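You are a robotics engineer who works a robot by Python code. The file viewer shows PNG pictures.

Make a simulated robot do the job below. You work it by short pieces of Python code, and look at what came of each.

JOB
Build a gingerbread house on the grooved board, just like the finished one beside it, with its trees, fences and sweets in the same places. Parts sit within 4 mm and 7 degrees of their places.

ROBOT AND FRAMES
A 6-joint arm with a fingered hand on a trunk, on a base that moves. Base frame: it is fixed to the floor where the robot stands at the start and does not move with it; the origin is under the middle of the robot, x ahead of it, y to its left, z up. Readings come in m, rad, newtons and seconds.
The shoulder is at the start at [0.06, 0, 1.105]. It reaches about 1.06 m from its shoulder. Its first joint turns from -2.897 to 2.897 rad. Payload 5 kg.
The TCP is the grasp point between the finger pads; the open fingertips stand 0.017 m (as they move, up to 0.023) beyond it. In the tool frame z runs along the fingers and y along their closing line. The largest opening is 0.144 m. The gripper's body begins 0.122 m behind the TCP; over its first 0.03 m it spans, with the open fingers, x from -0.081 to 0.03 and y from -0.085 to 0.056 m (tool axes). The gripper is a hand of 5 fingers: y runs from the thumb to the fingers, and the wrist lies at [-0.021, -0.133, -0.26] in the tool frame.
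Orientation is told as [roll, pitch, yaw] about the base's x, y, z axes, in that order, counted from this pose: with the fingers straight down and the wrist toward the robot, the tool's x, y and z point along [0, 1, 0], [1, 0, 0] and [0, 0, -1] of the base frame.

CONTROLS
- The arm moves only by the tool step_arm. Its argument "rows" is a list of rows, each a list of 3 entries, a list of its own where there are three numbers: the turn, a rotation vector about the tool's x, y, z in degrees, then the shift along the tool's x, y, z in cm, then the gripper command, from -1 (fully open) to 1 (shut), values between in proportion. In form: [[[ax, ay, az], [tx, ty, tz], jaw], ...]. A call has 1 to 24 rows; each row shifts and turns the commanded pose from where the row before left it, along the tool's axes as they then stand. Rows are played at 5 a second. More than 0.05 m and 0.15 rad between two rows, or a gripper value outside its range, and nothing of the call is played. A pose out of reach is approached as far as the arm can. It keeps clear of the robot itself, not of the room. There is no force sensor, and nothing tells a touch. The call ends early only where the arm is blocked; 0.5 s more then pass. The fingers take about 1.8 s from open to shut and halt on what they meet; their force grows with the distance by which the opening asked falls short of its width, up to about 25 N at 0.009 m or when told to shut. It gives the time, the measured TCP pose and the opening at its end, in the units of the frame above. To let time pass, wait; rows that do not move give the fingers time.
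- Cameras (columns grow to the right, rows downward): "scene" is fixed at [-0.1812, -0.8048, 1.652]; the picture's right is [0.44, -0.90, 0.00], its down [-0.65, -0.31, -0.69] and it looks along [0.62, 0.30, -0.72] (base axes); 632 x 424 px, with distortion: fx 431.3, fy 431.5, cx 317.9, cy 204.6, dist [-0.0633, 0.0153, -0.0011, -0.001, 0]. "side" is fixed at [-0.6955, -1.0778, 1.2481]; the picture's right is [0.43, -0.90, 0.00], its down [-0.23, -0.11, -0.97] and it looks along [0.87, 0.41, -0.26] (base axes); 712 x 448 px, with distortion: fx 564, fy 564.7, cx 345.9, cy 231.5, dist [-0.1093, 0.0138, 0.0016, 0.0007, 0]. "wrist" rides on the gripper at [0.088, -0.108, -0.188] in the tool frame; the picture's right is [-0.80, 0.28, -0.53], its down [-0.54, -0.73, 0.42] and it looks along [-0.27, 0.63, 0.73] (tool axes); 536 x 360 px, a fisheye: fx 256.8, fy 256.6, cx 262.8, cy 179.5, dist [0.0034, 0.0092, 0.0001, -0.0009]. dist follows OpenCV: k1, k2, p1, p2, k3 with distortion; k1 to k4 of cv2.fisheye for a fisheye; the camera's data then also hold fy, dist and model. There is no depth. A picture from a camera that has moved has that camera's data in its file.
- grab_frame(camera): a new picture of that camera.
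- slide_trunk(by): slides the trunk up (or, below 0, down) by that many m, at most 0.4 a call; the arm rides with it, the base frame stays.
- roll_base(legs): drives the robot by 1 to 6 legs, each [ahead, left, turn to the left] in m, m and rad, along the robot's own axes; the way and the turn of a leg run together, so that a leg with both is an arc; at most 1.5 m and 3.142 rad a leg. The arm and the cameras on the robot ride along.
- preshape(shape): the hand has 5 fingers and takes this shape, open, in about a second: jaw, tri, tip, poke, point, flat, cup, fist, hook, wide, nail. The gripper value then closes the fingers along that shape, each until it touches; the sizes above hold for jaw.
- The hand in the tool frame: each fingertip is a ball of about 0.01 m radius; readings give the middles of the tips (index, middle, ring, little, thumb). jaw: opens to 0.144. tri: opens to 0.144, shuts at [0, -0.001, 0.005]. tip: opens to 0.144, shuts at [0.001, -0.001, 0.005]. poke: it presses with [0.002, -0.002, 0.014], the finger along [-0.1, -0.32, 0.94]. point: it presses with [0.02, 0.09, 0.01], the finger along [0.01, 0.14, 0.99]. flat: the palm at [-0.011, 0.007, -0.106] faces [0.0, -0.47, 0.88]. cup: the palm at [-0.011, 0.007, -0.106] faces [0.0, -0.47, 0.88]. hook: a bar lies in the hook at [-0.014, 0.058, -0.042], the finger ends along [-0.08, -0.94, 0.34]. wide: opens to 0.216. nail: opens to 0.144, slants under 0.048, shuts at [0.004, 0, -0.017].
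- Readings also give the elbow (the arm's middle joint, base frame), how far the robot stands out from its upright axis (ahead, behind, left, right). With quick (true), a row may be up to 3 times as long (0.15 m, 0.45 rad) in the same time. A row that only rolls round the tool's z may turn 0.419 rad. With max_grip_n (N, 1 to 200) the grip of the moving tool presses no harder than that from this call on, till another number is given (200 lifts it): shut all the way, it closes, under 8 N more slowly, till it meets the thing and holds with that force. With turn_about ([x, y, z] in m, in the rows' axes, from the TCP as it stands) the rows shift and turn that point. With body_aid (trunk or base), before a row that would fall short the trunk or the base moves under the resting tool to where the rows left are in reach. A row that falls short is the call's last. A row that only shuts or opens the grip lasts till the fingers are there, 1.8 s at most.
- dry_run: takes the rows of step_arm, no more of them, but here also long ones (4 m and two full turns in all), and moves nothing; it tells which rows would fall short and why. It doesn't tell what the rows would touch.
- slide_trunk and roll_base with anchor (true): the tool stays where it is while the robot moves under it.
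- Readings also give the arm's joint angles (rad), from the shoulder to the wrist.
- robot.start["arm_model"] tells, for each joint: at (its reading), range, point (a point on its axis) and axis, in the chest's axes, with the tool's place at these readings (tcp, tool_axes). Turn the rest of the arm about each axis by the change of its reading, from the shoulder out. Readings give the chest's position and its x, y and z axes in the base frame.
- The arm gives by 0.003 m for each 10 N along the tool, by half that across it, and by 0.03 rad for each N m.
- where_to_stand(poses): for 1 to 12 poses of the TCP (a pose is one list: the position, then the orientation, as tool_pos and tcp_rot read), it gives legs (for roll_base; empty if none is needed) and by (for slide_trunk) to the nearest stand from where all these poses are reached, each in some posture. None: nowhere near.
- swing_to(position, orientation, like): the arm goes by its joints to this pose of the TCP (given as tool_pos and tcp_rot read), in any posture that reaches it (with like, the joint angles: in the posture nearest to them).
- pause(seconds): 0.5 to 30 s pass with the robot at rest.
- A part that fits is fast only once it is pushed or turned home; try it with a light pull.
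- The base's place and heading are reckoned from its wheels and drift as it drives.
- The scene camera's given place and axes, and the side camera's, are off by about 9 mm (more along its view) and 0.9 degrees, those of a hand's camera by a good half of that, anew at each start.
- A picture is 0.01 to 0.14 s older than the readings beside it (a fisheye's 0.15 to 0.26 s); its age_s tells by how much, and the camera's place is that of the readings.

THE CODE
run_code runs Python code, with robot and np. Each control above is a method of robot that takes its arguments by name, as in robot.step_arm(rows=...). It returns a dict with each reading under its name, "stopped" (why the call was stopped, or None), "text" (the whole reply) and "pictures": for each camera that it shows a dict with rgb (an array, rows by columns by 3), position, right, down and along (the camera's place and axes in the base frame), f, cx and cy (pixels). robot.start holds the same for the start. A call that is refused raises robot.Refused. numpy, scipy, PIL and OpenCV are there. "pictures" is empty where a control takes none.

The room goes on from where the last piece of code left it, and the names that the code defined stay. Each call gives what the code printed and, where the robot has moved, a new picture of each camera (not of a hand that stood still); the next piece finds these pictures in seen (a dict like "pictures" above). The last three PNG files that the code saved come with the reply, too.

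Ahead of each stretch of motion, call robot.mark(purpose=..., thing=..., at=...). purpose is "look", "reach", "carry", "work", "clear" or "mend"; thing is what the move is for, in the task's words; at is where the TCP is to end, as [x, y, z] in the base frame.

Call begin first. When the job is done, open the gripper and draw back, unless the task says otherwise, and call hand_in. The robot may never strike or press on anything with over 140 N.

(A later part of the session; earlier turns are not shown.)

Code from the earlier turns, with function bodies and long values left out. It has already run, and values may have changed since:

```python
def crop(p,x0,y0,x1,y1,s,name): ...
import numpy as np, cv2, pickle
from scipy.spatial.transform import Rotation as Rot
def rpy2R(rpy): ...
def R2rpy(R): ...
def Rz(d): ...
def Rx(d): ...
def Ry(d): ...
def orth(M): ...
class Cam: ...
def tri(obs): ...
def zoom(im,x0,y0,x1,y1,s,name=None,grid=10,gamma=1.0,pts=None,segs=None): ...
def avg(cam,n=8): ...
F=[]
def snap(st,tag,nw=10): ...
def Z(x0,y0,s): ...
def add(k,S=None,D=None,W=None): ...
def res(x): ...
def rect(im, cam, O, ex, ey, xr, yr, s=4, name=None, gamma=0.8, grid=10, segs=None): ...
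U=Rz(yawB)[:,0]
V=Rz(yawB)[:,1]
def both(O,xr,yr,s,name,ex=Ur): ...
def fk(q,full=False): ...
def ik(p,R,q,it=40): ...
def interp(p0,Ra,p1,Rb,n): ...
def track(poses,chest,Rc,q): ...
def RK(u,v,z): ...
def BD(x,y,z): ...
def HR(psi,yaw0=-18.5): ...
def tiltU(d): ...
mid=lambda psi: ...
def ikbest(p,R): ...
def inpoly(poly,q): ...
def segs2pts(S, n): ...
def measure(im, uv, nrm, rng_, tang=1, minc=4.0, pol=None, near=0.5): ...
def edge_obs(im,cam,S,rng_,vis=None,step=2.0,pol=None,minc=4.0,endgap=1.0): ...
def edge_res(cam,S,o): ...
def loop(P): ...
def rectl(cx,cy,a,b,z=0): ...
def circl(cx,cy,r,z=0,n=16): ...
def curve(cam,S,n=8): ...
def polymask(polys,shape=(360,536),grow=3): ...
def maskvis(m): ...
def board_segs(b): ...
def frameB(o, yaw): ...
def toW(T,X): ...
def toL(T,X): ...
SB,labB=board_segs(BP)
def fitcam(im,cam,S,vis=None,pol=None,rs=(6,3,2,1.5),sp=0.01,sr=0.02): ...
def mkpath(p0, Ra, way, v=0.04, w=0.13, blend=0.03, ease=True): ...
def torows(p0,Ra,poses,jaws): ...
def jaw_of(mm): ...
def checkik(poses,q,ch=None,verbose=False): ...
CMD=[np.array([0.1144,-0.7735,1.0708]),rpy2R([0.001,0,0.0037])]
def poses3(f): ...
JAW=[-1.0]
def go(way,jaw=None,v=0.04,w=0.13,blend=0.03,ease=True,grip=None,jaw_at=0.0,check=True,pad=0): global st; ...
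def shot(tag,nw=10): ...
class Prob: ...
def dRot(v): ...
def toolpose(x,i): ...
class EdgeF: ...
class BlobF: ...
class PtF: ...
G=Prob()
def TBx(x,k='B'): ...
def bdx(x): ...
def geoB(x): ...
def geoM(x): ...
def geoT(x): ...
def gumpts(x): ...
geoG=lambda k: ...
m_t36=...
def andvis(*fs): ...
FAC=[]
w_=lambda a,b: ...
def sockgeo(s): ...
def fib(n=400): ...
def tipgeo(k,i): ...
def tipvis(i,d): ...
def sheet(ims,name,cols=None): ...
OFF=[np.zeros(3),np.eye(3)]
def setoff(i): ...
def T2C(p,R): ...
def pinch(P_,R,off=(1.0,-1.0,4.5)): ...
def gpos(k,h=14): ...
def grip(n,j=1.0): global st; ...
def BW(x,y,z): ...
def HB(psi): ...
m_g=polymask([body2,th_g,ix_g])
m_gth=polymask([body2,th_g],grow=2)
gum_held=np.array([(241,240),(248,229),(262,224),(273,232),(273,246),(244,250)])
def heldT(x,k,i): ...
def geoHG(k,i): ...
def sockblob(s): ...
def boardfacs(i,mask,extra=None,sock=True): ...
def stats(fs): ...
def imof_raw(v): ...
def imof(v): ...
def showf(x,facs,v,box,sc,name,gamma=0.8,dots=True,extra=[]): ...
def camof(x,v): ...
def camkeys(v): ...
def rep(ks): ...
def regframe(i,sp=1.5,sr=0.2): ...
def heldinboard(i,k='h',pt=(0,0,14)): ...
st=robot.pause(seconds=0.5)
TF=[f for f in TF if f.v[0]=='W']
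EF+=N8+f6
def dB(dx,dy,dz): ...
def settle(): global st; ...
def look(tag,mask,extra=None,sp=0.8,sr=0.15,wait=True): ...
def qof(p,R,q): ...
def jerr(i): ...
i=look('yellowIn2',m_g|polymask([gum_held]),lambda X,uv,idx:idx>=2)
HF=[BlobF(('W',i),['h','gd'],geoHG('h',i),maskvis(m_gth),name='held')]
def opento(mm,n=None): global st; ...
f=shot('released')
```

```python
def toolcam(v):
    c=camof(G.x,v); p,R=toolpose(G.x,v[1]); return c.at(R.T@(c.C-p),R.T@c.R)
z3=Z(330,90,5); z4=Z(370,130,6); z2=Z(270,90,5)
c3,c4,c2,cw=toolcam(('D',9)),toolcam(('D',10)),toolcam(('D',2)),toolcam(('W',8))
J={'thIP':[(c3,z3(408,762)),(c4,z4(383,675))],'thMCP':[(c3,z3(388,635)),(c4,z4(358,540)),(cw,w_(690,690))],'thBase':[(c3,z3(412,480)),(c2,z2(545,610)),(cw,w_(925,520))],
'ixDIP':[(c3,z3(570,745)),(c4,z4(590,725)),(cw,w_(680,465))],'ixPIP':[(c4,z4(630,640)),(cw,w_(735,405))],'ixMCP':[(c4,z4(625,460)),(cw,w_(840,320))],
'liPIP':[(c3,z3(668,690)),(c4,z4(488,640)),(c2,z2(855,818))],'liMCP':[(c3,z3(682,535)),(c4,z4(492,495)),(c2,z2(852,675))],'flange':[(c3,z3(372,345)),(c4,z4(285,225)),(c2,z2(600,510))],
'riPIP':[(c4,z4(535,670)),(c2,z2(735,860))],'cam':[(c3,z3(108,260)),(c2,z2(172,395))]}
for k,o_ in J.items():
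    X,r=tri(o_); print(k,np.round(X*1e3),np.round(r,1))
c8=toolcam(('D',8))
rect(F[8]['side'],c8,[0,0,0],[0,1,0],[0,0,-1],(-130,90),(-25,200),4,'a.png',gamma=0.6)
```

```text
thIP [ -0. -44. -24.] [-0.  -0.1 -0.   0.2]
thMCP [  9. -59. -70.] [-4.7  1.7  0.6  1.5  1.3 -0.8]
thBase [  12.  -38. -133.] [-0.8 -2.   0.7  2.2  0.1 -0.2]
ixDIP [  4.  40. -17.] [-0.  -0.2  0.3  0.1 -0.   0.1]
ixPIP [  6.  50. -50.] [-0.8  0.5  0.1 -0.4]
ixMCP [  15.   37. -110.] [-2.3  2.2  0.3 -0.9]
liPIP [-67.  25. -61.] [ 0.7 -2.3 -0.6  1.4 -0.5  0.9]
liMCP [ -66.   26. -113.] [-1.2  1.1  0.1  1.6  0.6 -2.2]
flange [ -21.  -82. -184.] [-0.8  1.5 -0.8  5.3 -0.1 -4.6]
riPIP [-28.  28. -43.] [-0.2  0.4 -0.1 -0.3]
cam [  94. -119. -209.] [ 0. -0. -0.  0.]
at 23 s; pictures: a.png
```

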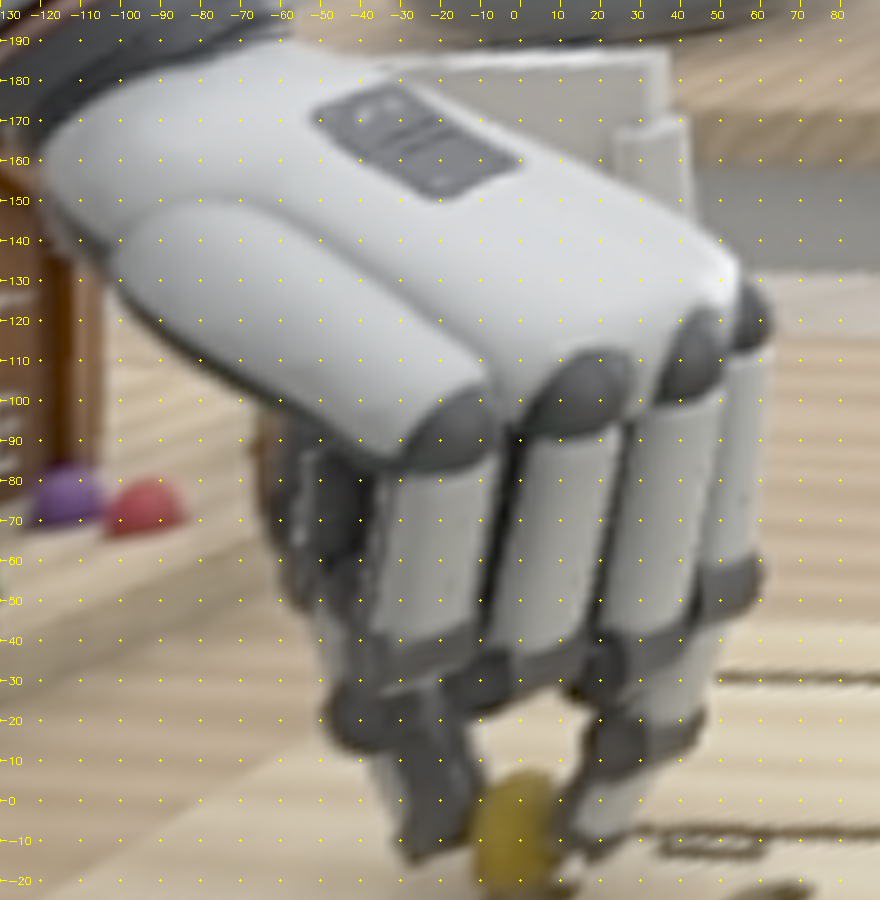

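```python
lib4=r'''
def chain(pts,n=4):
    out=[]
    for a,b in zip(pts[:-1],pts[1:]):
        a=np.array(a,float);b=np.array(b,float); k=max(2,int(np.linalg.norm(a[:3]-b[:3])/6))
        out+=[a+(b-a)*t for t in np.arange(k)/k]
    return out+[np.array(pts[-1],float)]
def handmodel(w,shape='tip'):
    d=36-w; C={}
    C['thumb']=chain([(0.5,-(w/2+10.5),5,11),(0,-44+0.48*d,-24,12),(7,-59+0.3*d,-70,13.5),(10,-45,-125,21)])
    C['index']=chain([(1 if shape=='tip' else 9,w/2+9.5,6.5,9.5),(4 if shape=='tip' else 10,40-0.45*d,-17,10.5),(6 if shape=='tip' else 11,50-0.3*d,-50,11),(12,38,-108,13)])
    if shape=='tip': C['middle']=chain([(-13,-5,-68,9),(-12,10,-50,10.5),(-11,40-0.3*d,-48,11),(-12,40,-105,13)])
    else: C['middle']=chain([(-16,w/2+9.5,6.5,9.5),(-15,40-0.45*d,-17,10.5),(-13,50-0.3*d,-48,11),(-12,40,-105,13)])
    C['ring']=chain([(-35,-10,-78,9),(-35,2,-56,10.5),(-35,32-0.3*d,-50,11),(-37,35,-107,13)])
    C['little']=chain([(-52,-11,-87,9),(-58,-2,-66,10.5),(-67,25-0.3*d,-61,11),(-66,26,-113,13)])
    C['palm']=sum([chain([(x,25,-125,19),(x*0.7-6,-60,-160,27)]) for x in (8,-25,-60)],[])
    C['wrist']=chain([(-21,-82,-184,42),(-21,-133,-260,50)])
    C['camera']=chain([(-21,-95,-195,10),(85,-117,-207,10)])+[np.array([94,-119,-207,26.])]
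    return np.array(sum(C.values(),[])),np.array(sum([[k]*len(v) for k,v in C.items()],[]))
def sdpoly(poly,q):
    a=np.asarray(poly,float);b=np.roll(a,-1,0);e=b-a;d=q[:,None,:]-a
    t=np.clip((d*e).sum(-1)/((e*e).sum(-1)+1e-12),0,1);ds=np.linalg.norm(d-t[...,None]*e,axis=-1).min(1)
    return np.where(inpoly(a,q),-ds,ds)
def sdplate(T,poly,th,X):
    q=toL(T,X); a=sdpoly(poly,q[:,[0,2]]); b=np.abs(q[:,1])-th/2
    return np.hypot(np.maximum(a,0),np.maximum(b,0))+np.minimum(np.maximum(a,b),0)
def sym(half): # right half listed from bottom centre up to top centre
    h=[tuple(p) for p in half]; return np.array(h+[(-x,z) for x,z in h[::-1] if abs(x)>1e-9],float)
def boxp(a,z0,z1): return np.array([(-a,z0),(a,z0),(a,z1),(-a,z1)],float)
def clearance(poses,w,obs,shape='tip',held=None,skip=(),top=4):
    Hm,lab=handmodel(w,shape)
    if held is not None: Hm=np.vstack([Hm,held]); lab=np.r_[lab,['held']*len(held)]
    X=np.concatenate([p+(Hm[:,:3]*1e-3)@R.T for p,R in poses]); r=np.tile(Hm[:,3],len(poses)); out=[]
    for k,(T,poly,th) in obs.items():
        if k in skip: continue
        near=np.linalg.norm(X-T[0],axis=1)<np.hypot(np.abs(poly).max()*1.5,th/2)*1e-3+0.12
        if not near.any(): continue
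        j=np.where(near)[0]; d=sdplate(T,poly,th,X[j])-r[j]; m=d.argmin(); out.append((round(float(d[m]),1),k,str(lab[j[m]%len(Hm)]),int(j[m]//len(Hm))))
    return sorted(out)[:top]
def dense(p0,Ra,poses,n=3):
    out=[]
    for p,R in poses: out+=interp(p0,Ra,p,R,n); p0,Ra=p,R
    return out
'''
open('lib4.py','w').write(lib4); exec(lib4)
def sub(T,pos,R=np.eye(3)): return toW(T,pos),T[1]@R
TM=TBx(G.x,'M'); TBd=TBx(G.x)
treeP=sym([(0,0),(31,0),(0,91)])
OBS={'table':((np.r_[(0.706*U-0.295*V)[:2],G.x['T'][4]*1e-3],Rz(-19.2-90)),boxp(555,-30,0),570),
 'board':(TBd,boxp(150,-20,0),230),'mboard':(TM,boxp(150,-20,0),230),
 'mhouse':(sub(TM,[0,35,0]),sym([(0,0),(70,0),(70,55),(82,62),(45,125),(0,146)]),130),'mchim':(sub(TM,[0,35,0]),boxp(17,100,176),34)}
for s in (-1,1):
    OBS['mtree%d'%s]=(sub(TM,[112*s,-60,0]),treeP,6); OBS['mtreeX%d'%s]=(sub(TM,[112*s,-60,0],Rz(90)),treeP,6)
    OBS['mfence%d'%s]=(sub(TM,[70*s,-104,0]),boxp(25,0,32),6); OBS['mlol%d'%s]=(sub(TM,[120*s,55,0]),boxp(13,0,80),26)
    OBS['sock%d'%s]=(sub(TBd,[120*s,55,0]),boxp(8,0,12),16)
gumP=sym([(0,0),(11,0),(11,13),(7,22),(0,25)])
for k in ('gGrn','gRed','gPur'): OBS[k]=((gpos(k,0),np.eye(3)),gumP,22)
OBS['gYel']=(sub(TBd,[-30,-46,-8]),gumP,22)
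# chair back behind the table
ch=[tri([(camof(G.x,('S',0)),np.array(a,float)),(camof(G.x,('D',0)),np.array(b,float))]) for a,b in [((428,132),(448,216))]]; print(ch)
def plan(way,w,skip=(),shape='tip',held=None,start=None,**kw):
    s=CMD if start is None else start
    poses=mkpath(s[0],s[1],way,**kw); c=checkik(poses,st['joint angles'],np.array(st['chest position'])) if start is None else None
    print(len(poses),c,clearance(dense(s[0],s[1],poses),w,OBS,shape,held,skip)); return poses
OFF[0]=np.array([0.0,0.0005,0.0005]); OFF[1]=np.eye(3)
for psi in (10,20,-80):
    Rg=HB(psi); tg=pinch(gpos('gGrn',15.5),Rg,(1.1,-1.0,4.5))
    way=[(CMD[0]+[0,0,0.05],CMD[1]),T2C(tg[0]+[-0.02,-0.01,0.08],Rg),T2C(tg[0]+[0,0,0.03],Rg),T2C(*tg)]
    plan(way,46,skip=('board','table','gYel','gGrn'))
```

```text
[(array([ 0.9286, -0.639 ,  0.8539]), array([-0.3125,  0.0245,  0.3115, -0.0649]))]
18 {'err': np.float64(0.0), 'smin': np.float64(0.06), 'maxstep': np.float64(0.24), 'q': array([ 0.78,  0.45,  0.  ,  1.66,  0.51,  0.7 , -1.3 ])} [(25.9, 'mboard', 'index', 53), (43.2, 'sock-1', 'thumb', 22), (49.0, 'mfence1', 'index', 50), (53.1, 'mtreeX1', 'index', 53)]
20 {'err': np.float64(0.0), 'smin': np.float64(0.058), 'maxstep': np.float64(0.24), 'q': array([ 0.81,  0.49,  0.  ,  1.59,  0.51,  0.85, -1.53])} [(19.7, 'mboard', 'index', 59), (42.3, 'mfence1', 'index', 56), (43.3, 'sock-1', 'thumb', 24), (45.9, 'mtreeX1', 'index', 59)]
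13 {'err': np.float64(0.0), 'smin': np.float64(0.089), 'maxstep': np.float64(0.09), 'q': array([ 0.45,  0.52,  0.  ,  1.55, -1.07,  1.17,  1.34])} [(-1.2, 'mfence1', 'thumb', 38), (4.9, 'mboard', 'thumb', 38), (32.3, 'mtreeX1', 'thumb', 38), (34.9, 'mtree1', 'thumb', 38)]
at 23 s; pictures: none, as the robot has not moved
```

```python
Rg=HB(8); tg=pinch(gpos('gGrn',15.5),Rg,(1.1,-1.0,4.5))
robot.mark(purpose='reach',thing='green sweet',at=list(tg[0]))
go([(CMD[0]+[0,0,0.05],CMD[1]),T2C(tg[0]+[-0.02,-0.01,0.08],Rg),T2C(tg[0]+[0,0,0.03],Rg),T2C(*tg)],jaw=jaw_of(38))
settle(); f=shot('aroundGreen'); print(st['width'],st['fingertips'])
zoom(f['wrist'],0,0,536,360,2.4,'a.png',grid=20)
```

```text
t 27.7 rows 18 read-cmd mm [-1.   0.9  2. ] deg [ 0.05 -0.07  0.1 ] width 39.8 trunk [-0.364, 0.226]
0.0398 [[0.0009, 0.0289, 0.0042], [-0.0123, -0.0056, -0.0662], [-0.0365, -0.01, -0.079], [-0.0515, -0.012, -0.0881], [0.0, -0.0302, 0.0042]]
at 28 s; pictures: scene, wrist, side, a.png
```

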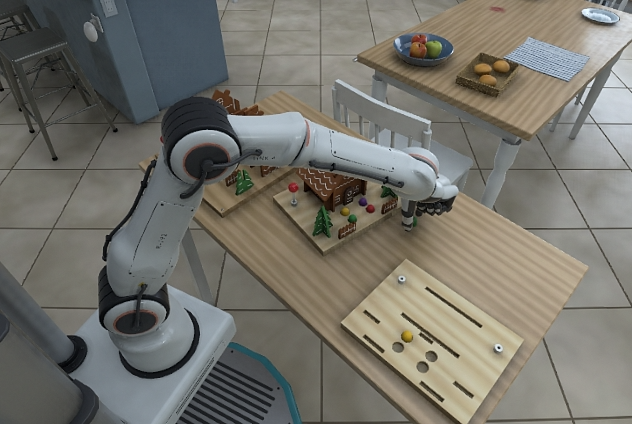

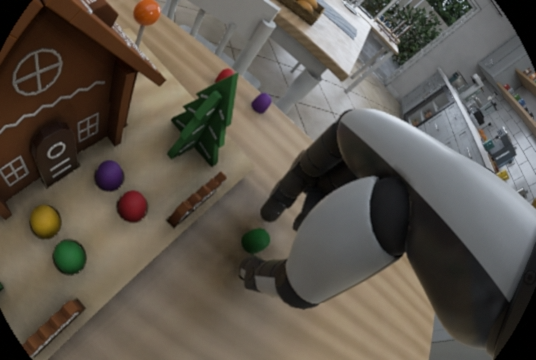

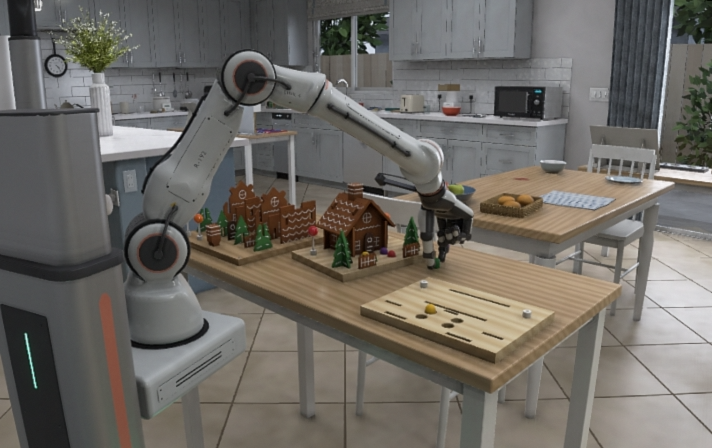

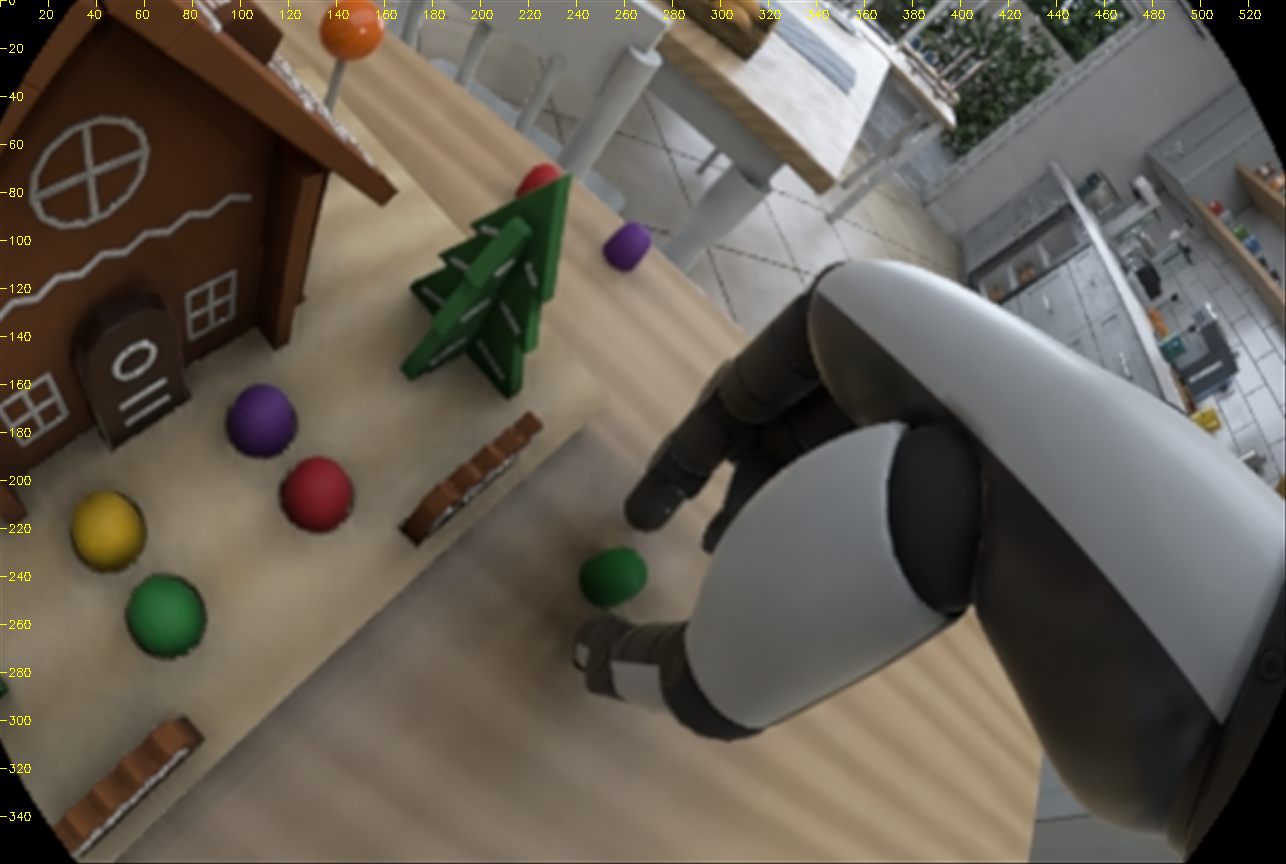

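```python
i=len(F)-1; regframe(i,0.8,0.15); iG=i
G.var('hd',[8.0],1.5)
def geoMG(sx,y,key='M'):
    def g(x):
        q=gumpts(x).copy(); q[:,2]=np.maximum(q[:,2]-x['hd'][0],1.0); return toW(TBx(x,key),q+[sx*30,y,0])
    return g
v=('W',i)
NG=[BlobF(v,['gGrn','T','gd'],geoG('gGrn'),maskvis(polymask([np.array([(238,268),(245,257),(290,258),(290,300),(245,288)])],grow=1)),name='gGrn'),BlobF(v,['gPur','T','gd'],geoG('gPur'),None,name='gPur')]
NG+=[BlobF(v,['M','B','gd','hd'],geoMG(s,y),None,name='mg',sig=0.6) for s in(-1,1) for y in(-46,-76)]
NG+=[EdgeF(v,['M','B','bd'],geoM,lambda X,uv,idx:(idx==0)&(uv[:,0]<240)&(uv[:,1]>185),name='mboard',sig=0.4,gain=0.1,step=3)]
G.solve(NG,free=['w%d'%i],rs=(4,2,1.5)); stats(NG); rep(['w%d'%i]); setoff(i)
EF+=NG; G.solve(FAC+EF+TF,rs=(1.5,),it=2); rep(['w%d'%i,'HE','M','hd','gGrn','gPur','gRed','T']); stats(NG)
p,R=toolpose(G.x,i); h0=R.T@(gpos('gGrn')-p)*1e3; print('sweet in tool',h0)
showf(G.x,NG,v,(20,80,300,290),4.5,'a.png')
```

```text
[(('W', 15), 'gGrn', 15, 0.49), (('W', 15), 'gPur', 24, 0.2), (('W', 15), 'mg', 19, 1.04), (('W', 15), 'mg', 14, 0.93), (('W', 15), 'mg', 15, 0.77), (('W', 15), 'mg', 15, 0.97), (('W', 15), 'mboard', 74, 0.33)]
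w15 [ 0.06 -0.59 -0.17  0.14  0.26 -0.09] [0.17 0.1  0.27 0.13 0.08 0.05]
true-cmd [-1.11 -0.28  1.67] [0.28 0.22 0.02]
w15 [ 0.17 -0.14 -0.09  0.09  0.16 -0.05] [0.52 0.65 0.48 0.14 0.11 0.08]
HE [-1.37  3.78  3.3  -0.03  0.42 -0.35] [0.55 0.56 0.97 0.06 0.07 0.11]
M [ 592.86 -506.41   61.92] [0.71 0.63 0.15]
hd [8.58] [0.67]
gGrn [ 600.7  -698.39] [0.52 0.62]
gPur [ 780.09 -672.46] [0.73 0.87]
gRed [ 786.9  -616.35] [0.95 0.94]
T [ 421.16  988.79 -850.71  259.68  801.76  -19.18] [29.99  1.75  1.96 29.98  0.95  0.14]
[(('W', 15), 'gGrn', 15, 0.33), (('W', 15), 'gPur', 24, 0.17), (('W', 15), 'mg', 18, 0.95), (('W', 15), 'mg', 14, 0.95), (('W', 15), 'mg', 15, 0.75), (('W', 15), 'mg', 14, 0.77), (('W', 15), 'mboard', 75, 0.18)]
sweet in tool [ 1.722  -0.2965  7.0408]
at 28 s; pictures: a.png
```

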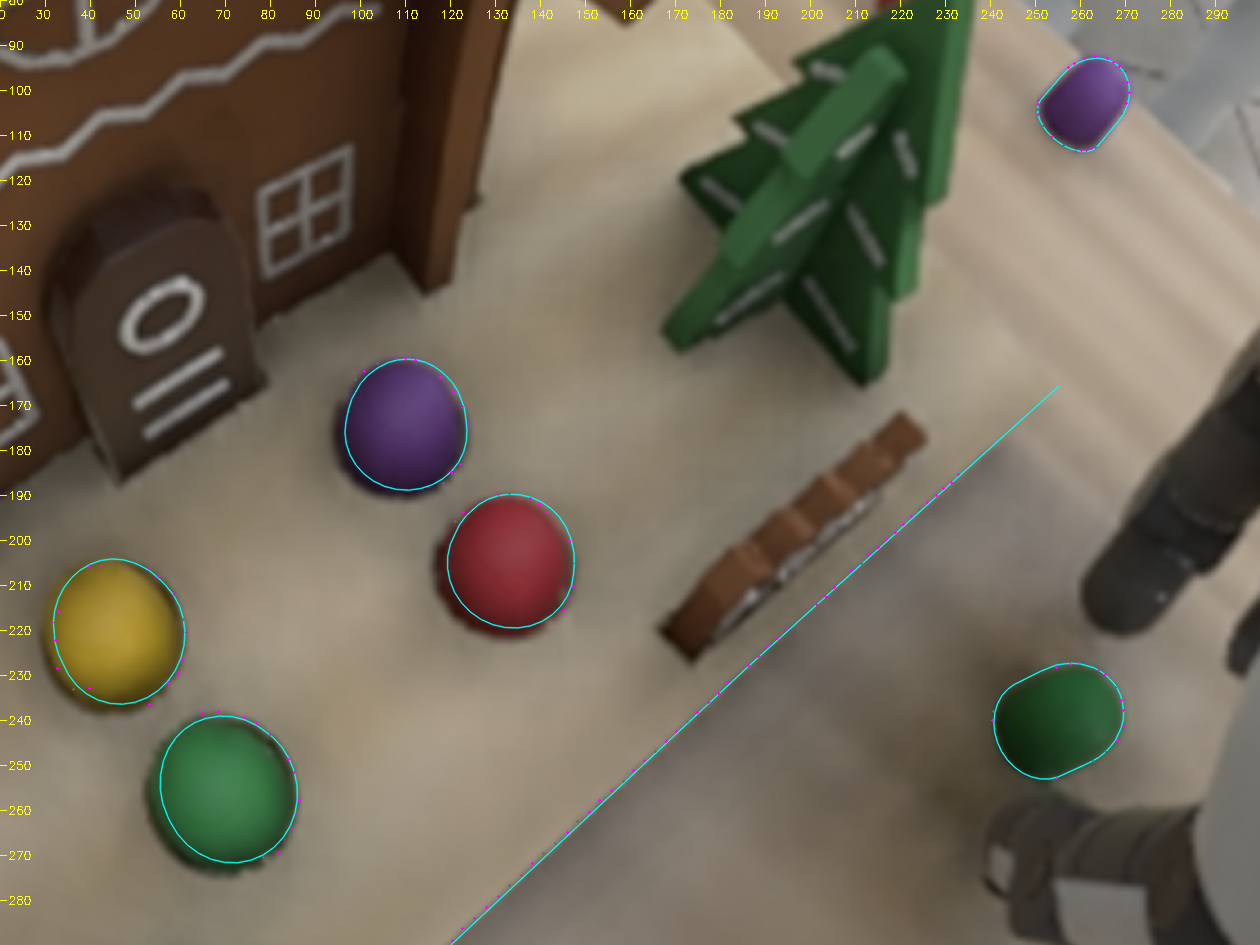

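```python
EF=[f for f in EF if f.name!='mg']
def gripmove(d,n,j=1.0):
    global st
    rows=[]
    if np.linalg.norm(d)>1e-5:
        rows=torows(CMD[0],CMD[1],[(CMD[0]+d,CMD[1])],[JAW[0]]); CMD[0]=CMD[0]+d
    st=robot.step_arm(rows=rows+[[[0,0,0],[0,0,0],float(j)]],max_grip_n=n); JAW[0]=j
    print('t %.1f width %.1f'%(st['t'],st['width']*1e3),st['stopped'],'tips',np.round(np.array(st['fingertips'])[[0,1,4]]*1e3,1).tolist(),'read-cmd',np.round((np.array(st['tool_pos'])-CMD[0])*1e3,1))
gripmove(np.array([0,0,-0.0015]),8)
f=shot('gripGreen'); i=len(F)-1; regframe(i,0.8,0.15); v=('W',i)
fs=[BlobF(v,['gPur','T','gd'],geoG('gPur'),None,name='gPur'),EdgeF(v,['M','B','bd'],geoM,lambda X,uv,idx:(idx==0)&(uv[:,0]<240)&(uv[:,1]>185),name='mboard',sig=0.4,gain=0.1,step=3)]
G.solve(fs,free=['w%d'%i],rs=(4,2,1.5)); setoff(i)
p,R=toolpose(G.x,i); h0=R.T@(gpos('gGrn')-p)*1e3; print(h0)
G.var('h',np.r_[h0,0,0,0],[1.5,1.5,0.7,2,2,1e-6]); HF=[BlobF(v,['h','gd'],geoHG('h',i),maskvis(m_gth),name='held')]
G.solve(HF,free=['h'],rs=(3,2,1.5)); rep(['h']); stats(HF)
showf(G.x,HF,v,(220,200,300,280),8,'a.png')
if 0.012<st['width']<0.022:
    OFF[0]=np.array([-0.0003,0.0008,0.0010]); OFF[1]=np.eye(3)
    Rp=HB(-88); tg=pinch(BW(-30,-76,14+7),Rp,G.x['h'][:3])
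    robot.mark(purpose='carry',thing='green sweet',at=list(tg[0]-[0,0,0.009]))
    way=[(CMD[0]+[0,0,0.06],CMD[1]),T2C(tg[0]+[0.02,0.005,0.05],Rp),T2C(tg[0]+[0,0,0.025],Rp)]
    poses=plan(way+[T2C(*tg)],16,skip=('board','table','gGrn'),v=0.035,blend=0.02)
```

```text
t 30.3 width 17.9 None tips [[1.6, 17.7, 4.2], [-12.2, -6.6, -76.0], [-0.1, -18.8, 4.5]] read-cmd [-0.  -0.2  1.1]
true-cmd [-0.22  0.1   1.1 ] [ 0.08 -0.07  0.09]
[ 1.6655 -1.0976  4.8786]
h [ 1.39 -0.43  4.76  0.06  0.05  0.  ] [0.52 0.72 0.66 1.99 1.99 0.  ]
[(('W', 16), 'held', 4, 0.05)]
18 {'err': np.float64(0.0), 'smin': np.float64(0.058), 'maxstep': np.float64(0.24), 'q': array([ 1.03, -0.02,  0.  ,  2.2 , -1.01,  0.76,  1.22])} [(12.4, 'gYel', 'thumb', 53), (32.6, 'mboard', 'index', 0), (39.3, 'sock-1', 'thumb', 27), (45.9, 'mfence1', 'index', 1)]
at 30 s; pictures: scene, wrist, side, a.png
```

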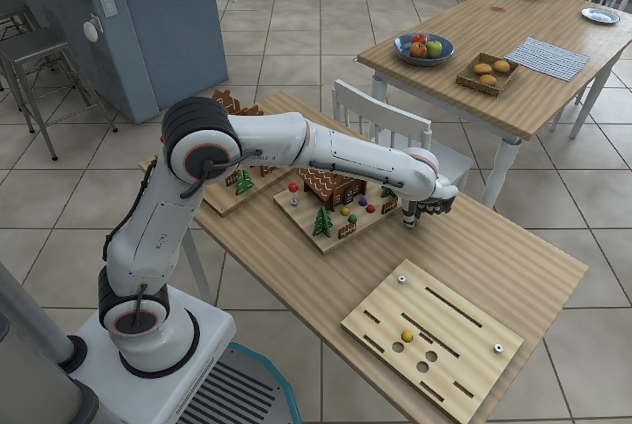

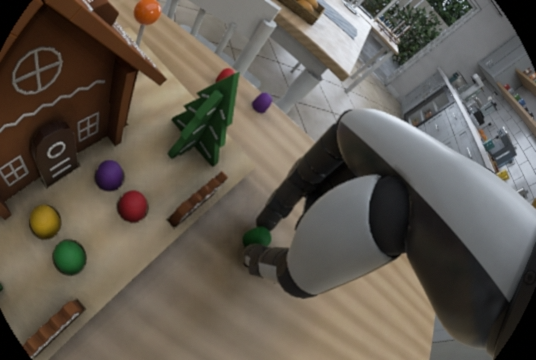

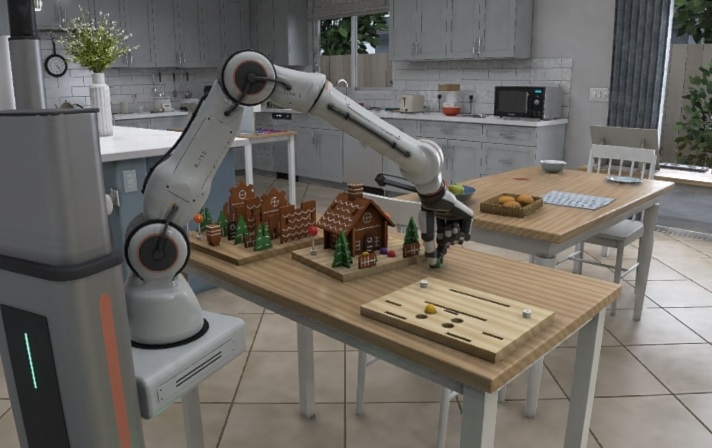

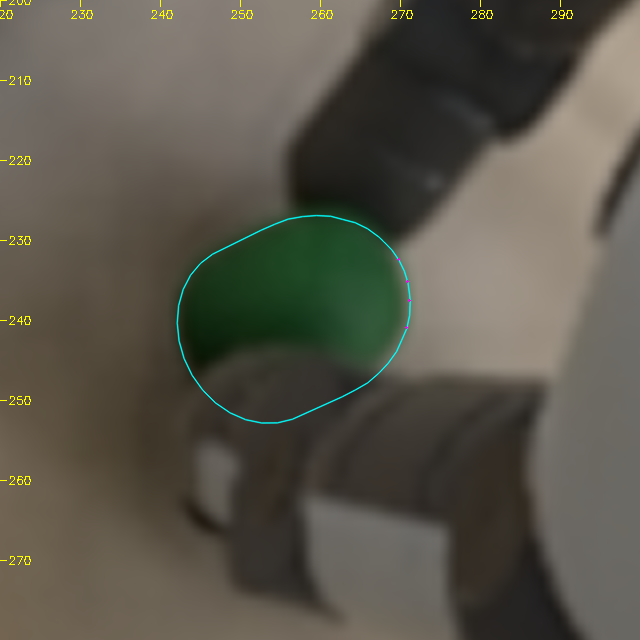

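```python
def measure(im,uv,nrm,rng_,tang=1,minc=4.0,pol=None,near=0.5):
    ds=np.arange(-rng_-1.0,rng_+1.01,0.25); tg=np.stack([-nrm[:,1],nrm[:,0]],1)
    prof=0
    for k in np.arange(-tang,tang+0.1,1.0):
        q=(uv[:,None,:]+ds[None,:,None]*nrm[:,None,:]+k*0.7*tg[:,None,:]).astype(np.float32)
        prof=prof+cv2.remap(im,q[...,0],q[...,1],cv2.INTER_CUBIC,borderMode=cv2.BORDER_REPLICATE)
    prof=prof/(2*tang+1)
    if prof.ndim==2: prof=prof[...,None]
    lvl=2*np.sqrt(np.maximum(prof.mean(1,keepdims=True),3)/255)
    g=(prof[:,4:]-prof[:,:-4])/lvl; dd=ds[2:-2]
    m=np.sqrt((g**2).mean(-1))
    if pol is not None:
        sg=np.sign(g.mean(-1))*pol[:,None]; m=np.where(sg<0,0,m)
    pk=np.zeros_like(m,bool); pk[:,1:-1]=(m[:,1:-1]>=m[:,:-2])&(m[:,1:-1]>m[:,2:])
    sc=np.where(pk,m*np.exp(-near*(dd/rng_)**2),0); j=np.clip(sc.argmax(1),1,len(dd)-2); i=np.arange(len(uv))
    a,b,c=m[i,j-1],m[i,j],m[i,j+1]; off=np.clip(0.5*(a-c)/(a-2*b+c-1e-9),-1,1)
    ok=(sc[i,j]>0)&(b>minc)
    return dd[j]+0.25*off,b,ok
def play(poses,jaw=None,grip=None,jaw_at=0.0,check=True):
    global st
    if check:
        c=checkik(poses,st['joint angles'],np.array(st['chest position']))
        if c['err']>0.001 or c['maxstep']>0.6: raise RuntimeError(str(c))
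    j1=JAW[0] if jaw is None else jaw
    jaws=[JAW[0] if (i+1)/len(poses)<=jaw_at else j1 for i in range(len(poses))]
    rows=torows(CMD[0],CMD[1],poses,jaws)
    cuts=[len(rows)] if len(rows)<=24 else [len(rows)-24,len(rows)] if len(rows)<=48 else None
    if len(rows)>24 and len(rows)<=48: cuts=[24,len(rows)]
    a=0
    for b_ in cuts:
        kw={} if grip is None else {'max_grip_n':grip}
        st=robot.step_arm(rows=rows[a:b_],**kw); a=b_
        CMD[0],CMD[1]=poses[b_-1]; JAW[0]=jaws[b_-1]
        if st['stopped']: print('STOPPED',st['stopped'],st['text']); break
    d=np.array(st['tool_pos'])-CMD[0]; dr=Rot.from_matrix(rpy2R(st['tcp_rot'])@CMD[1].T).as_rotvec()
    print('t %.1f rows %d read-cmd mm'%(st['t'],len(rows)),np.round(d*1e3,1),'deg',np.round(np.degrees(dr),2),'width %.1f'%(1e3*st['width']),'trunk',st['trunk travel left (down, up)'])
def approach(way,end,d=(0,0,1),steps=(8,5,3),**kw):
    # path through way to a point short of end, then slow rows along d down to end
    d=np.array(d,float); tot=sum(steps)*1e-3
    poses=mkpath(CMD[0],CMD[1],way+[(end[0]+d*tot,end[1])],**kw); r=tot
    for s in steps: r-=s*1e-3; poses.append((end[0]+d*r,end[1]))
    return poses
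def report(poses,w,skip=(),shape='tip',held=None,top=4):
    c=checkik(poses,st['joint angles'],np.array(st['chest position']))
    print(len(poses),'rows err',c['err'],'smin',c['smin'],'step',c['maxstep'],'q',c['q'],clearance(dense(CMD[0],CMD[1],poses),w,OBS,shape,held,skip,top))
poses=approach(way[:2],T2C(*tg),v=0.04,blend=0.02); report(poses,16,('board','table','gGrn'))
play(poses)
def gumcheck(tag,extra_masks=[]):
    i=look(tag,m_g|polymask([gum_held]+extra_masks),lambda X,uv,idx:(idx>=2)&~np.isin(labB[idx],FILLED))
    HF=[BlobF(('W',i),['h','gd'],geoHG('h',i),maskvis(m_gth),name='held')]
    G.solve(HF,free=['h'],rs=(2,1.5)); rep(['h']); stats(HF); print('base in board',heldinboard(i))
    showf(G.x,HF+F[i]['facs'],('W',i),(200,180,320,300),6,'a.png'); jerr(i); return i
FILLED=['h1L']
i=gumcheck('greenOver')
```

```text
20 rows err 0.0 smin 0.058 step 0.24 q [ 1.03 -0.02  0.    2.2  -1.01  0.76  1.22] [(12.4, 'gYel', 'thumb', 59), (32.9, 'mboard', 'index', 0), (39.4, 'sock-1', 'thumb', 26), (45.9, 'mfence1', 'index', 1)]
t 34.8 rows 20 read-cmd mm [0.  0.9 1.3] deg [0.02 0.06 0.11] width 18.0 trunk [-0.364, 0.226]
w17 [-1.66 -0.46 -0.38  0.02 -0.1  -0.05] [0.07 0.07 0.14 0.06 0.06 0.02]
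[(('W', 17), 'board', 712, 0.19)]
true-cmd [-2.62  1.21  0.26] [ 0.03 -0.07  0.11]
h [ 1.55  0.03  4.64 -0.03  0.5   0.  ] [0.36 0.44 0.65 1.67 1.37 0.  ]
[(('W', 17), 'held', 15, 0.2)]
base in board [-29.2315 -78.0212   6.3886]
17        greenOver qc [ 1.0272 -0.0202  2.2045 -1.0112  0.7622  1.2165] true-cmd [ 5.6 -7.5  7.1  4.8 -5.7 -6.5] read-cmd [-1.2 -7.8  6.5  0.2  0.8 -1.5] [0.0039, -0.3112, 0.9549] [-0.364, 0.226]
at 35 s; pictures: scene, wrist, side, a.png
```

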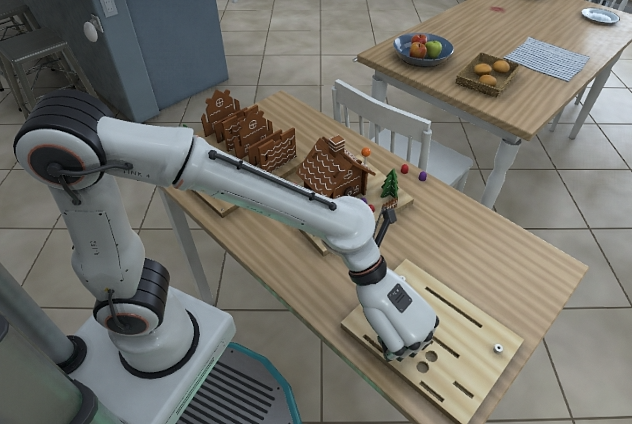

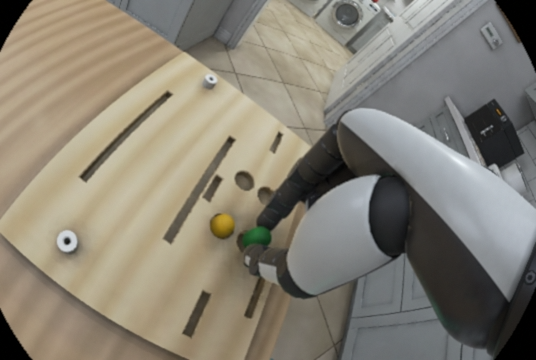

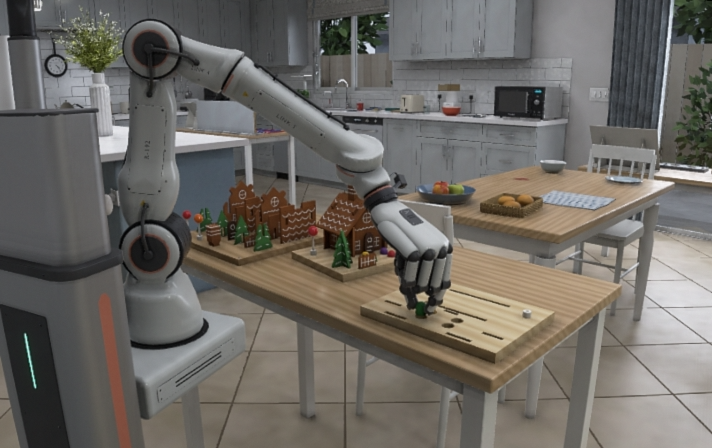

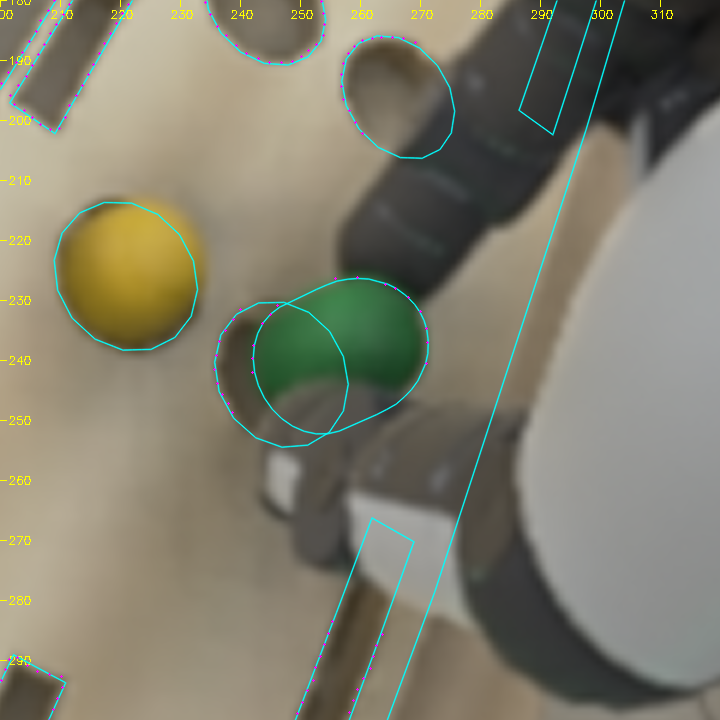

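```python
def rel(steps):  # cumulative board-frame offsets in mm, one row each
    play([(CMD[0]+dB(*s),CMD[1]) for s in steps])
rel([(-0.7,1.8,-1.5),(-0.7,1.8,-4),(-0.7,1.8,-6.3),(-0.7,1.8,-8.3)])
i=gumcheck('greenIn')
```

```text
t 36.3 rows 4 read-cmd mm [-0.2  1.2  0.9] deg [0.02 0.06 0.11] width 18.1 trunk [-0.364, 0.226]
w18 [-0.49  0.11 -0.43  0.02 -0.12 -0.02] [0.06 0.06 0.14 0.05 0.06 0.02]
[(('W', 18), 'board', 705, 0.19)]
true-cmd [-1.79  1.52  1.06] [ 0.03 -0.11  0.12]
h [1.55 0.18 4.53 0.05 1.98 0.  ] [0.35 0.44 0.65 1.75 1.41 0.  ]
[(('W', 18), 'held', 15, 0.39)]
base in board [-30.3729 -75.1475  -0.989 ]
18          greenIn qc [ 1.0228 -0.0048  2.2109 -1.0289  0.7478  1.251 ] true-cmd [ 3.7 -8.6  6.2  6.1 -3.4 -7.8] read-cmd [-3.8 -9.2  6.1  0.9  4.2 -3. ] [0.0038, -0.3112, 0.9549] [-0.364, 0.226]
at 37 s; pictures: scene, wrist, side, a.png
```

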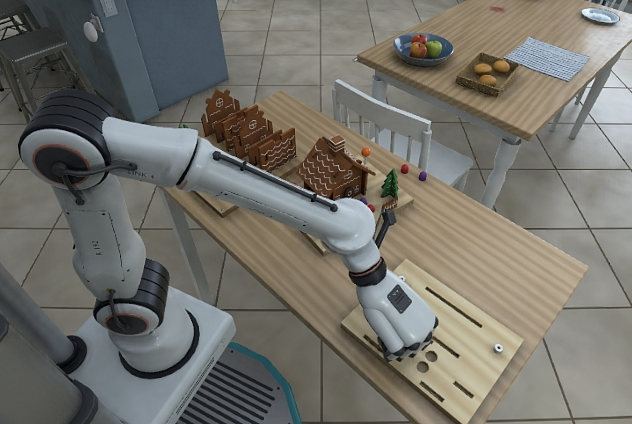

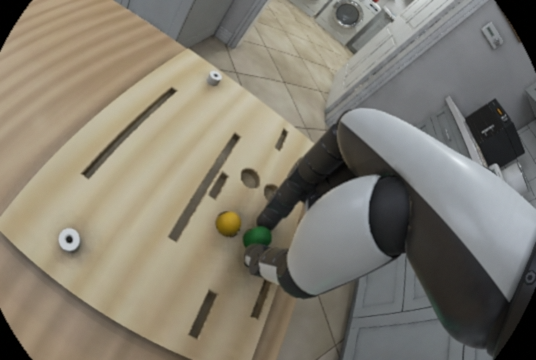

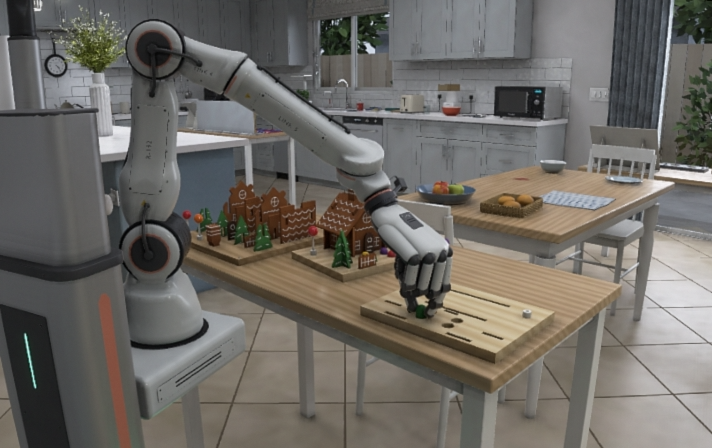

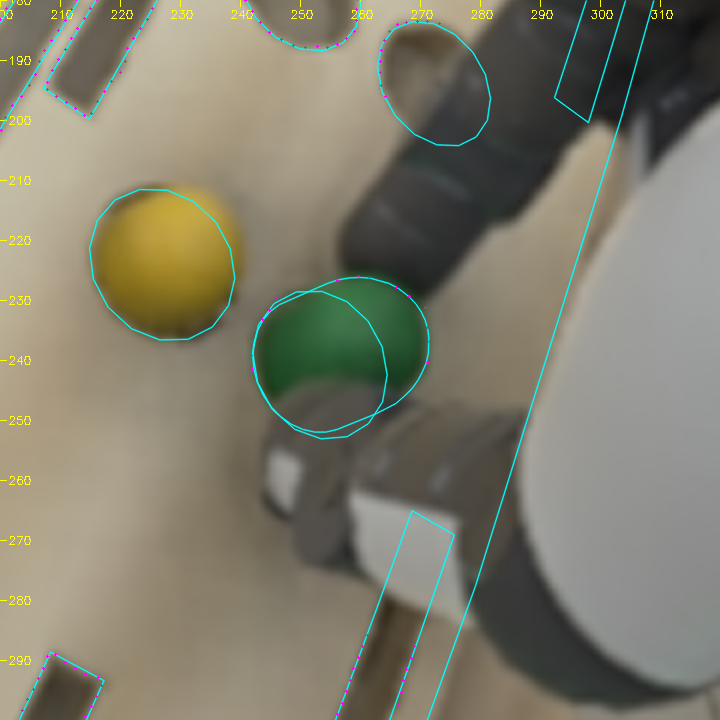

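```python
robot.mark(purpose='clear',thing='green sweet',at=list(CMD[0]+[0,0,0.05]))
opento(28)
f=shot('released')
zoom(f['wrist'],200,180,320,300,6,'a.png')
FILLED.append('h2L'); OBS['gGrn']=(sub(TBd,[-30,-76,-8]),gumP,22)
OBS['chair']=((np.array([1.0,-0.45,0.4]),Rz(-19.2-90)),boxp(230,0,480),30)
for k in ('gRed','gPur'): OBS[k]=((gpos(k,0),np.eye(3)),gumP,22)
OFF[0]=np.array([-0.0003,0.0,0.0012]); OFF[1]=np.eye(3)
for psi in (0,-20,-40):
    Rg=HB(psi); tg=pinch(gpos('gPur',14.5),Rg,(1.3,-0.7,4.5))
    poses=approach([(CMD[0]+[0,0,0.06],CMD[1]),T2C(tg[0]+[-0.04,-0.03,0.08],Rg)],T2C(*tg),steps=(14,9,5)); report(poses,40,('board','table','gPur','gGrn','gYel'))
```

```text
t 38.9 width 29.0 None
20 rows err 0.0 smin 0.072 step 0.19 q [ 0.54  0.78  0.    1.13  0.04  0.71 -0.54] [(32.8, 'gRed', 'thumb', 59), (42.1, 'mboard', 'thumb', 59), (47.3, 'mtree1', 'thumb', 59), (49.1, 'sock-1', 'thumb', 17)]
20 rows err 0.0 smin 0.078 step 0.14 q [ 0.47  0.75  0.    1.18 -0.39  0.68  0.17] [(22.6, 'gRed', 'thumb', 59), (41.7, 'mboard', 'thumb', 59), (48.3, 'mtree1', 'thumb', 59), (49.1, 'sock-1', 'thumb', 17)]
20 rows err 0.0 smin 0.074 step 0.13 q [ 0.4   0.79  0.    1.11 -0.76  0.89  0.69] [(11.8, 'gRed', 'thumb', 59), (44.0, 'mtree1', 'thumb', 39), (44.5, 'mtreeX1', 'thumb', 39), (46.2, 'mboard', 'thumb', 59)]
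at 39 s; pictures: scene, wrist, side, a.png
```

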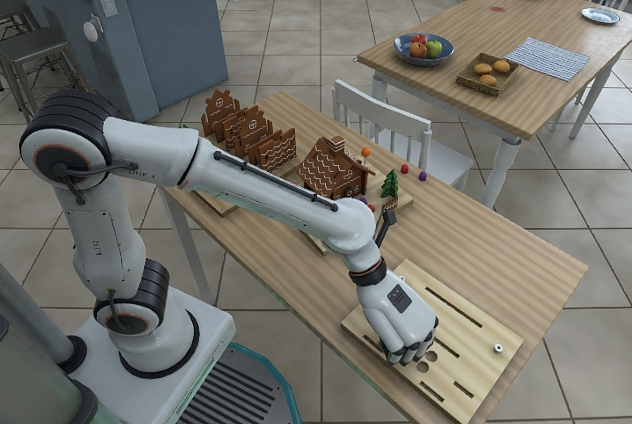

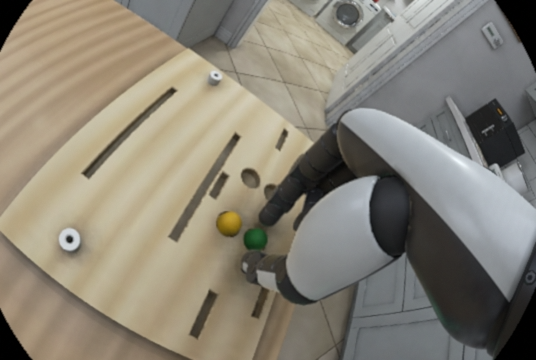

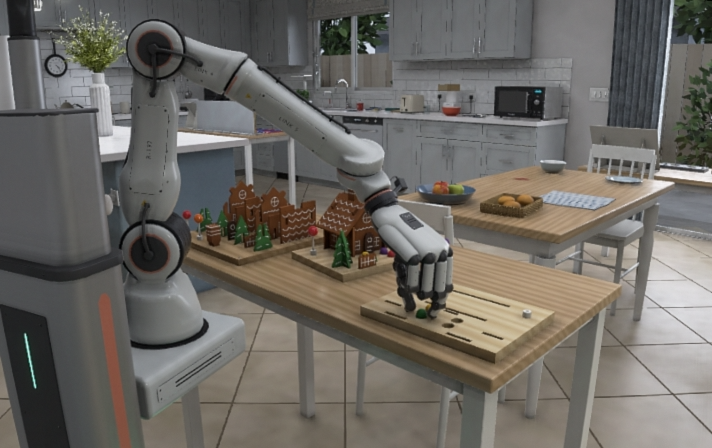

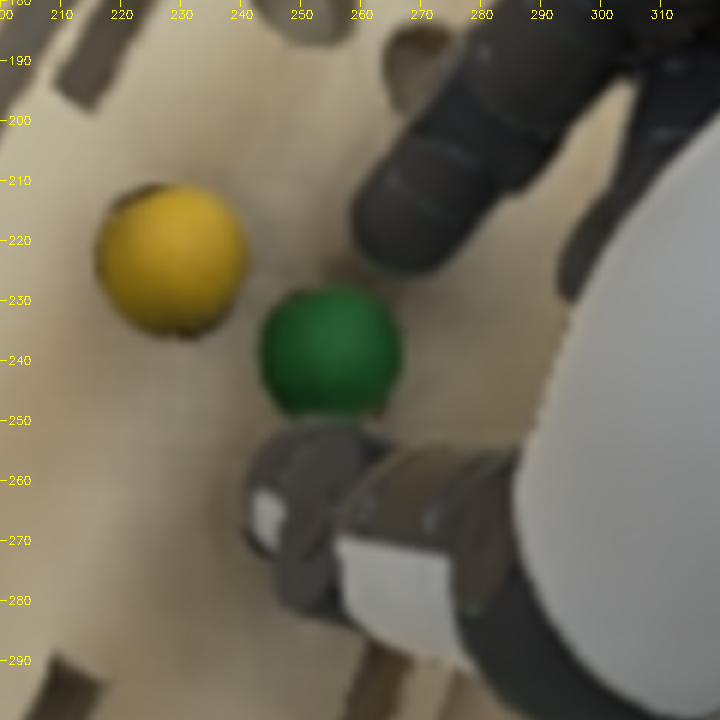

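```python
Rg=HB(-20); tg=pinch(gpos('gPur',14.5),Rg,(1.3,-0.7,4.5))
robot.mark(purpose='reach',thing='purple sweet',at=list(tg[0]))
poses=approach([(CMD[0]+[0,0,0.06],CMD[1]),T2C(tg[0]+[-0.04,-0.03,0.08],Rg)],T2C(*tg),steps=(14,9,5))
play(poses,jaw=jaw_of(38),jaw_at=0.15)
settle(); f=shot('aroundPurple'); i=len(F)-1; regframe(i,0.9,0.15); v=('W',i)
thm=polymask([np.array([(238,268),(245,257),(290,258),(290,300),(245,288)])],grow=1)
NG=[BlobF(v,['gPur','T','gd'],geoG('gPur'),maskvis(thm),name='gPur'),BlobF(v,['gRed','T','gd'],geoG('gRed'),None,name='gRed'),
 EdgeF(v,['T'],geoT,andvis(maskvis(m_t36),lambda X,uv,idx:(idx==1)&(X@V<-0.3)|(idx==0)&(X@U>0.72)),name='table',sig=0.4,gain=0.1,step=3)]
G.solve(NG,free=['w%d'%i],rs=(4,2,1.5)); EF+=NG; G.solve(FAC+EF+TF,rs=(1.5,),it=2); stats(NG); rep(['w%d'%i,'gPur','gRed']); setoff(i)
p,R=toolpose(G.x,i); h0=R.T@(gpos('gPur')-p)*1e3; print('sweet in tool',h0)
showf(G.x,NG,v,(0,0,536,360),2.4,'a.png')
```

```text
t 43.8 rows 20 read-cmd mm [ 1.3 -0.8  0.2] deg [-0.04 -0.05  0.12] width 37.6 trunk [-0.364, 0.226]
[(('W', 20), 'gPur', 24, 0.19), (('W', 20), 'gRed', 24, 0.24), (('W', 20), 'table', 20, 0.59)]
w20 [-0.37 -0.06 -0.64  0.01  0.01 -0.02] [0.53 0.64 0.64 0.15 0.15 0.14]
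gPur [ 779.68 -672.21] [0.63 0.73]
gRed [ 786.47 -615.87] [0.68 0.72]
true-cmd [ 0.53 -1.26 -0.18] [ 0.   -0.03  0.1 ]
sweet in tool [ 1.7153 -2.6019  3.7177]
at 44 s; pictures: scene, wrist, side, a.png
```

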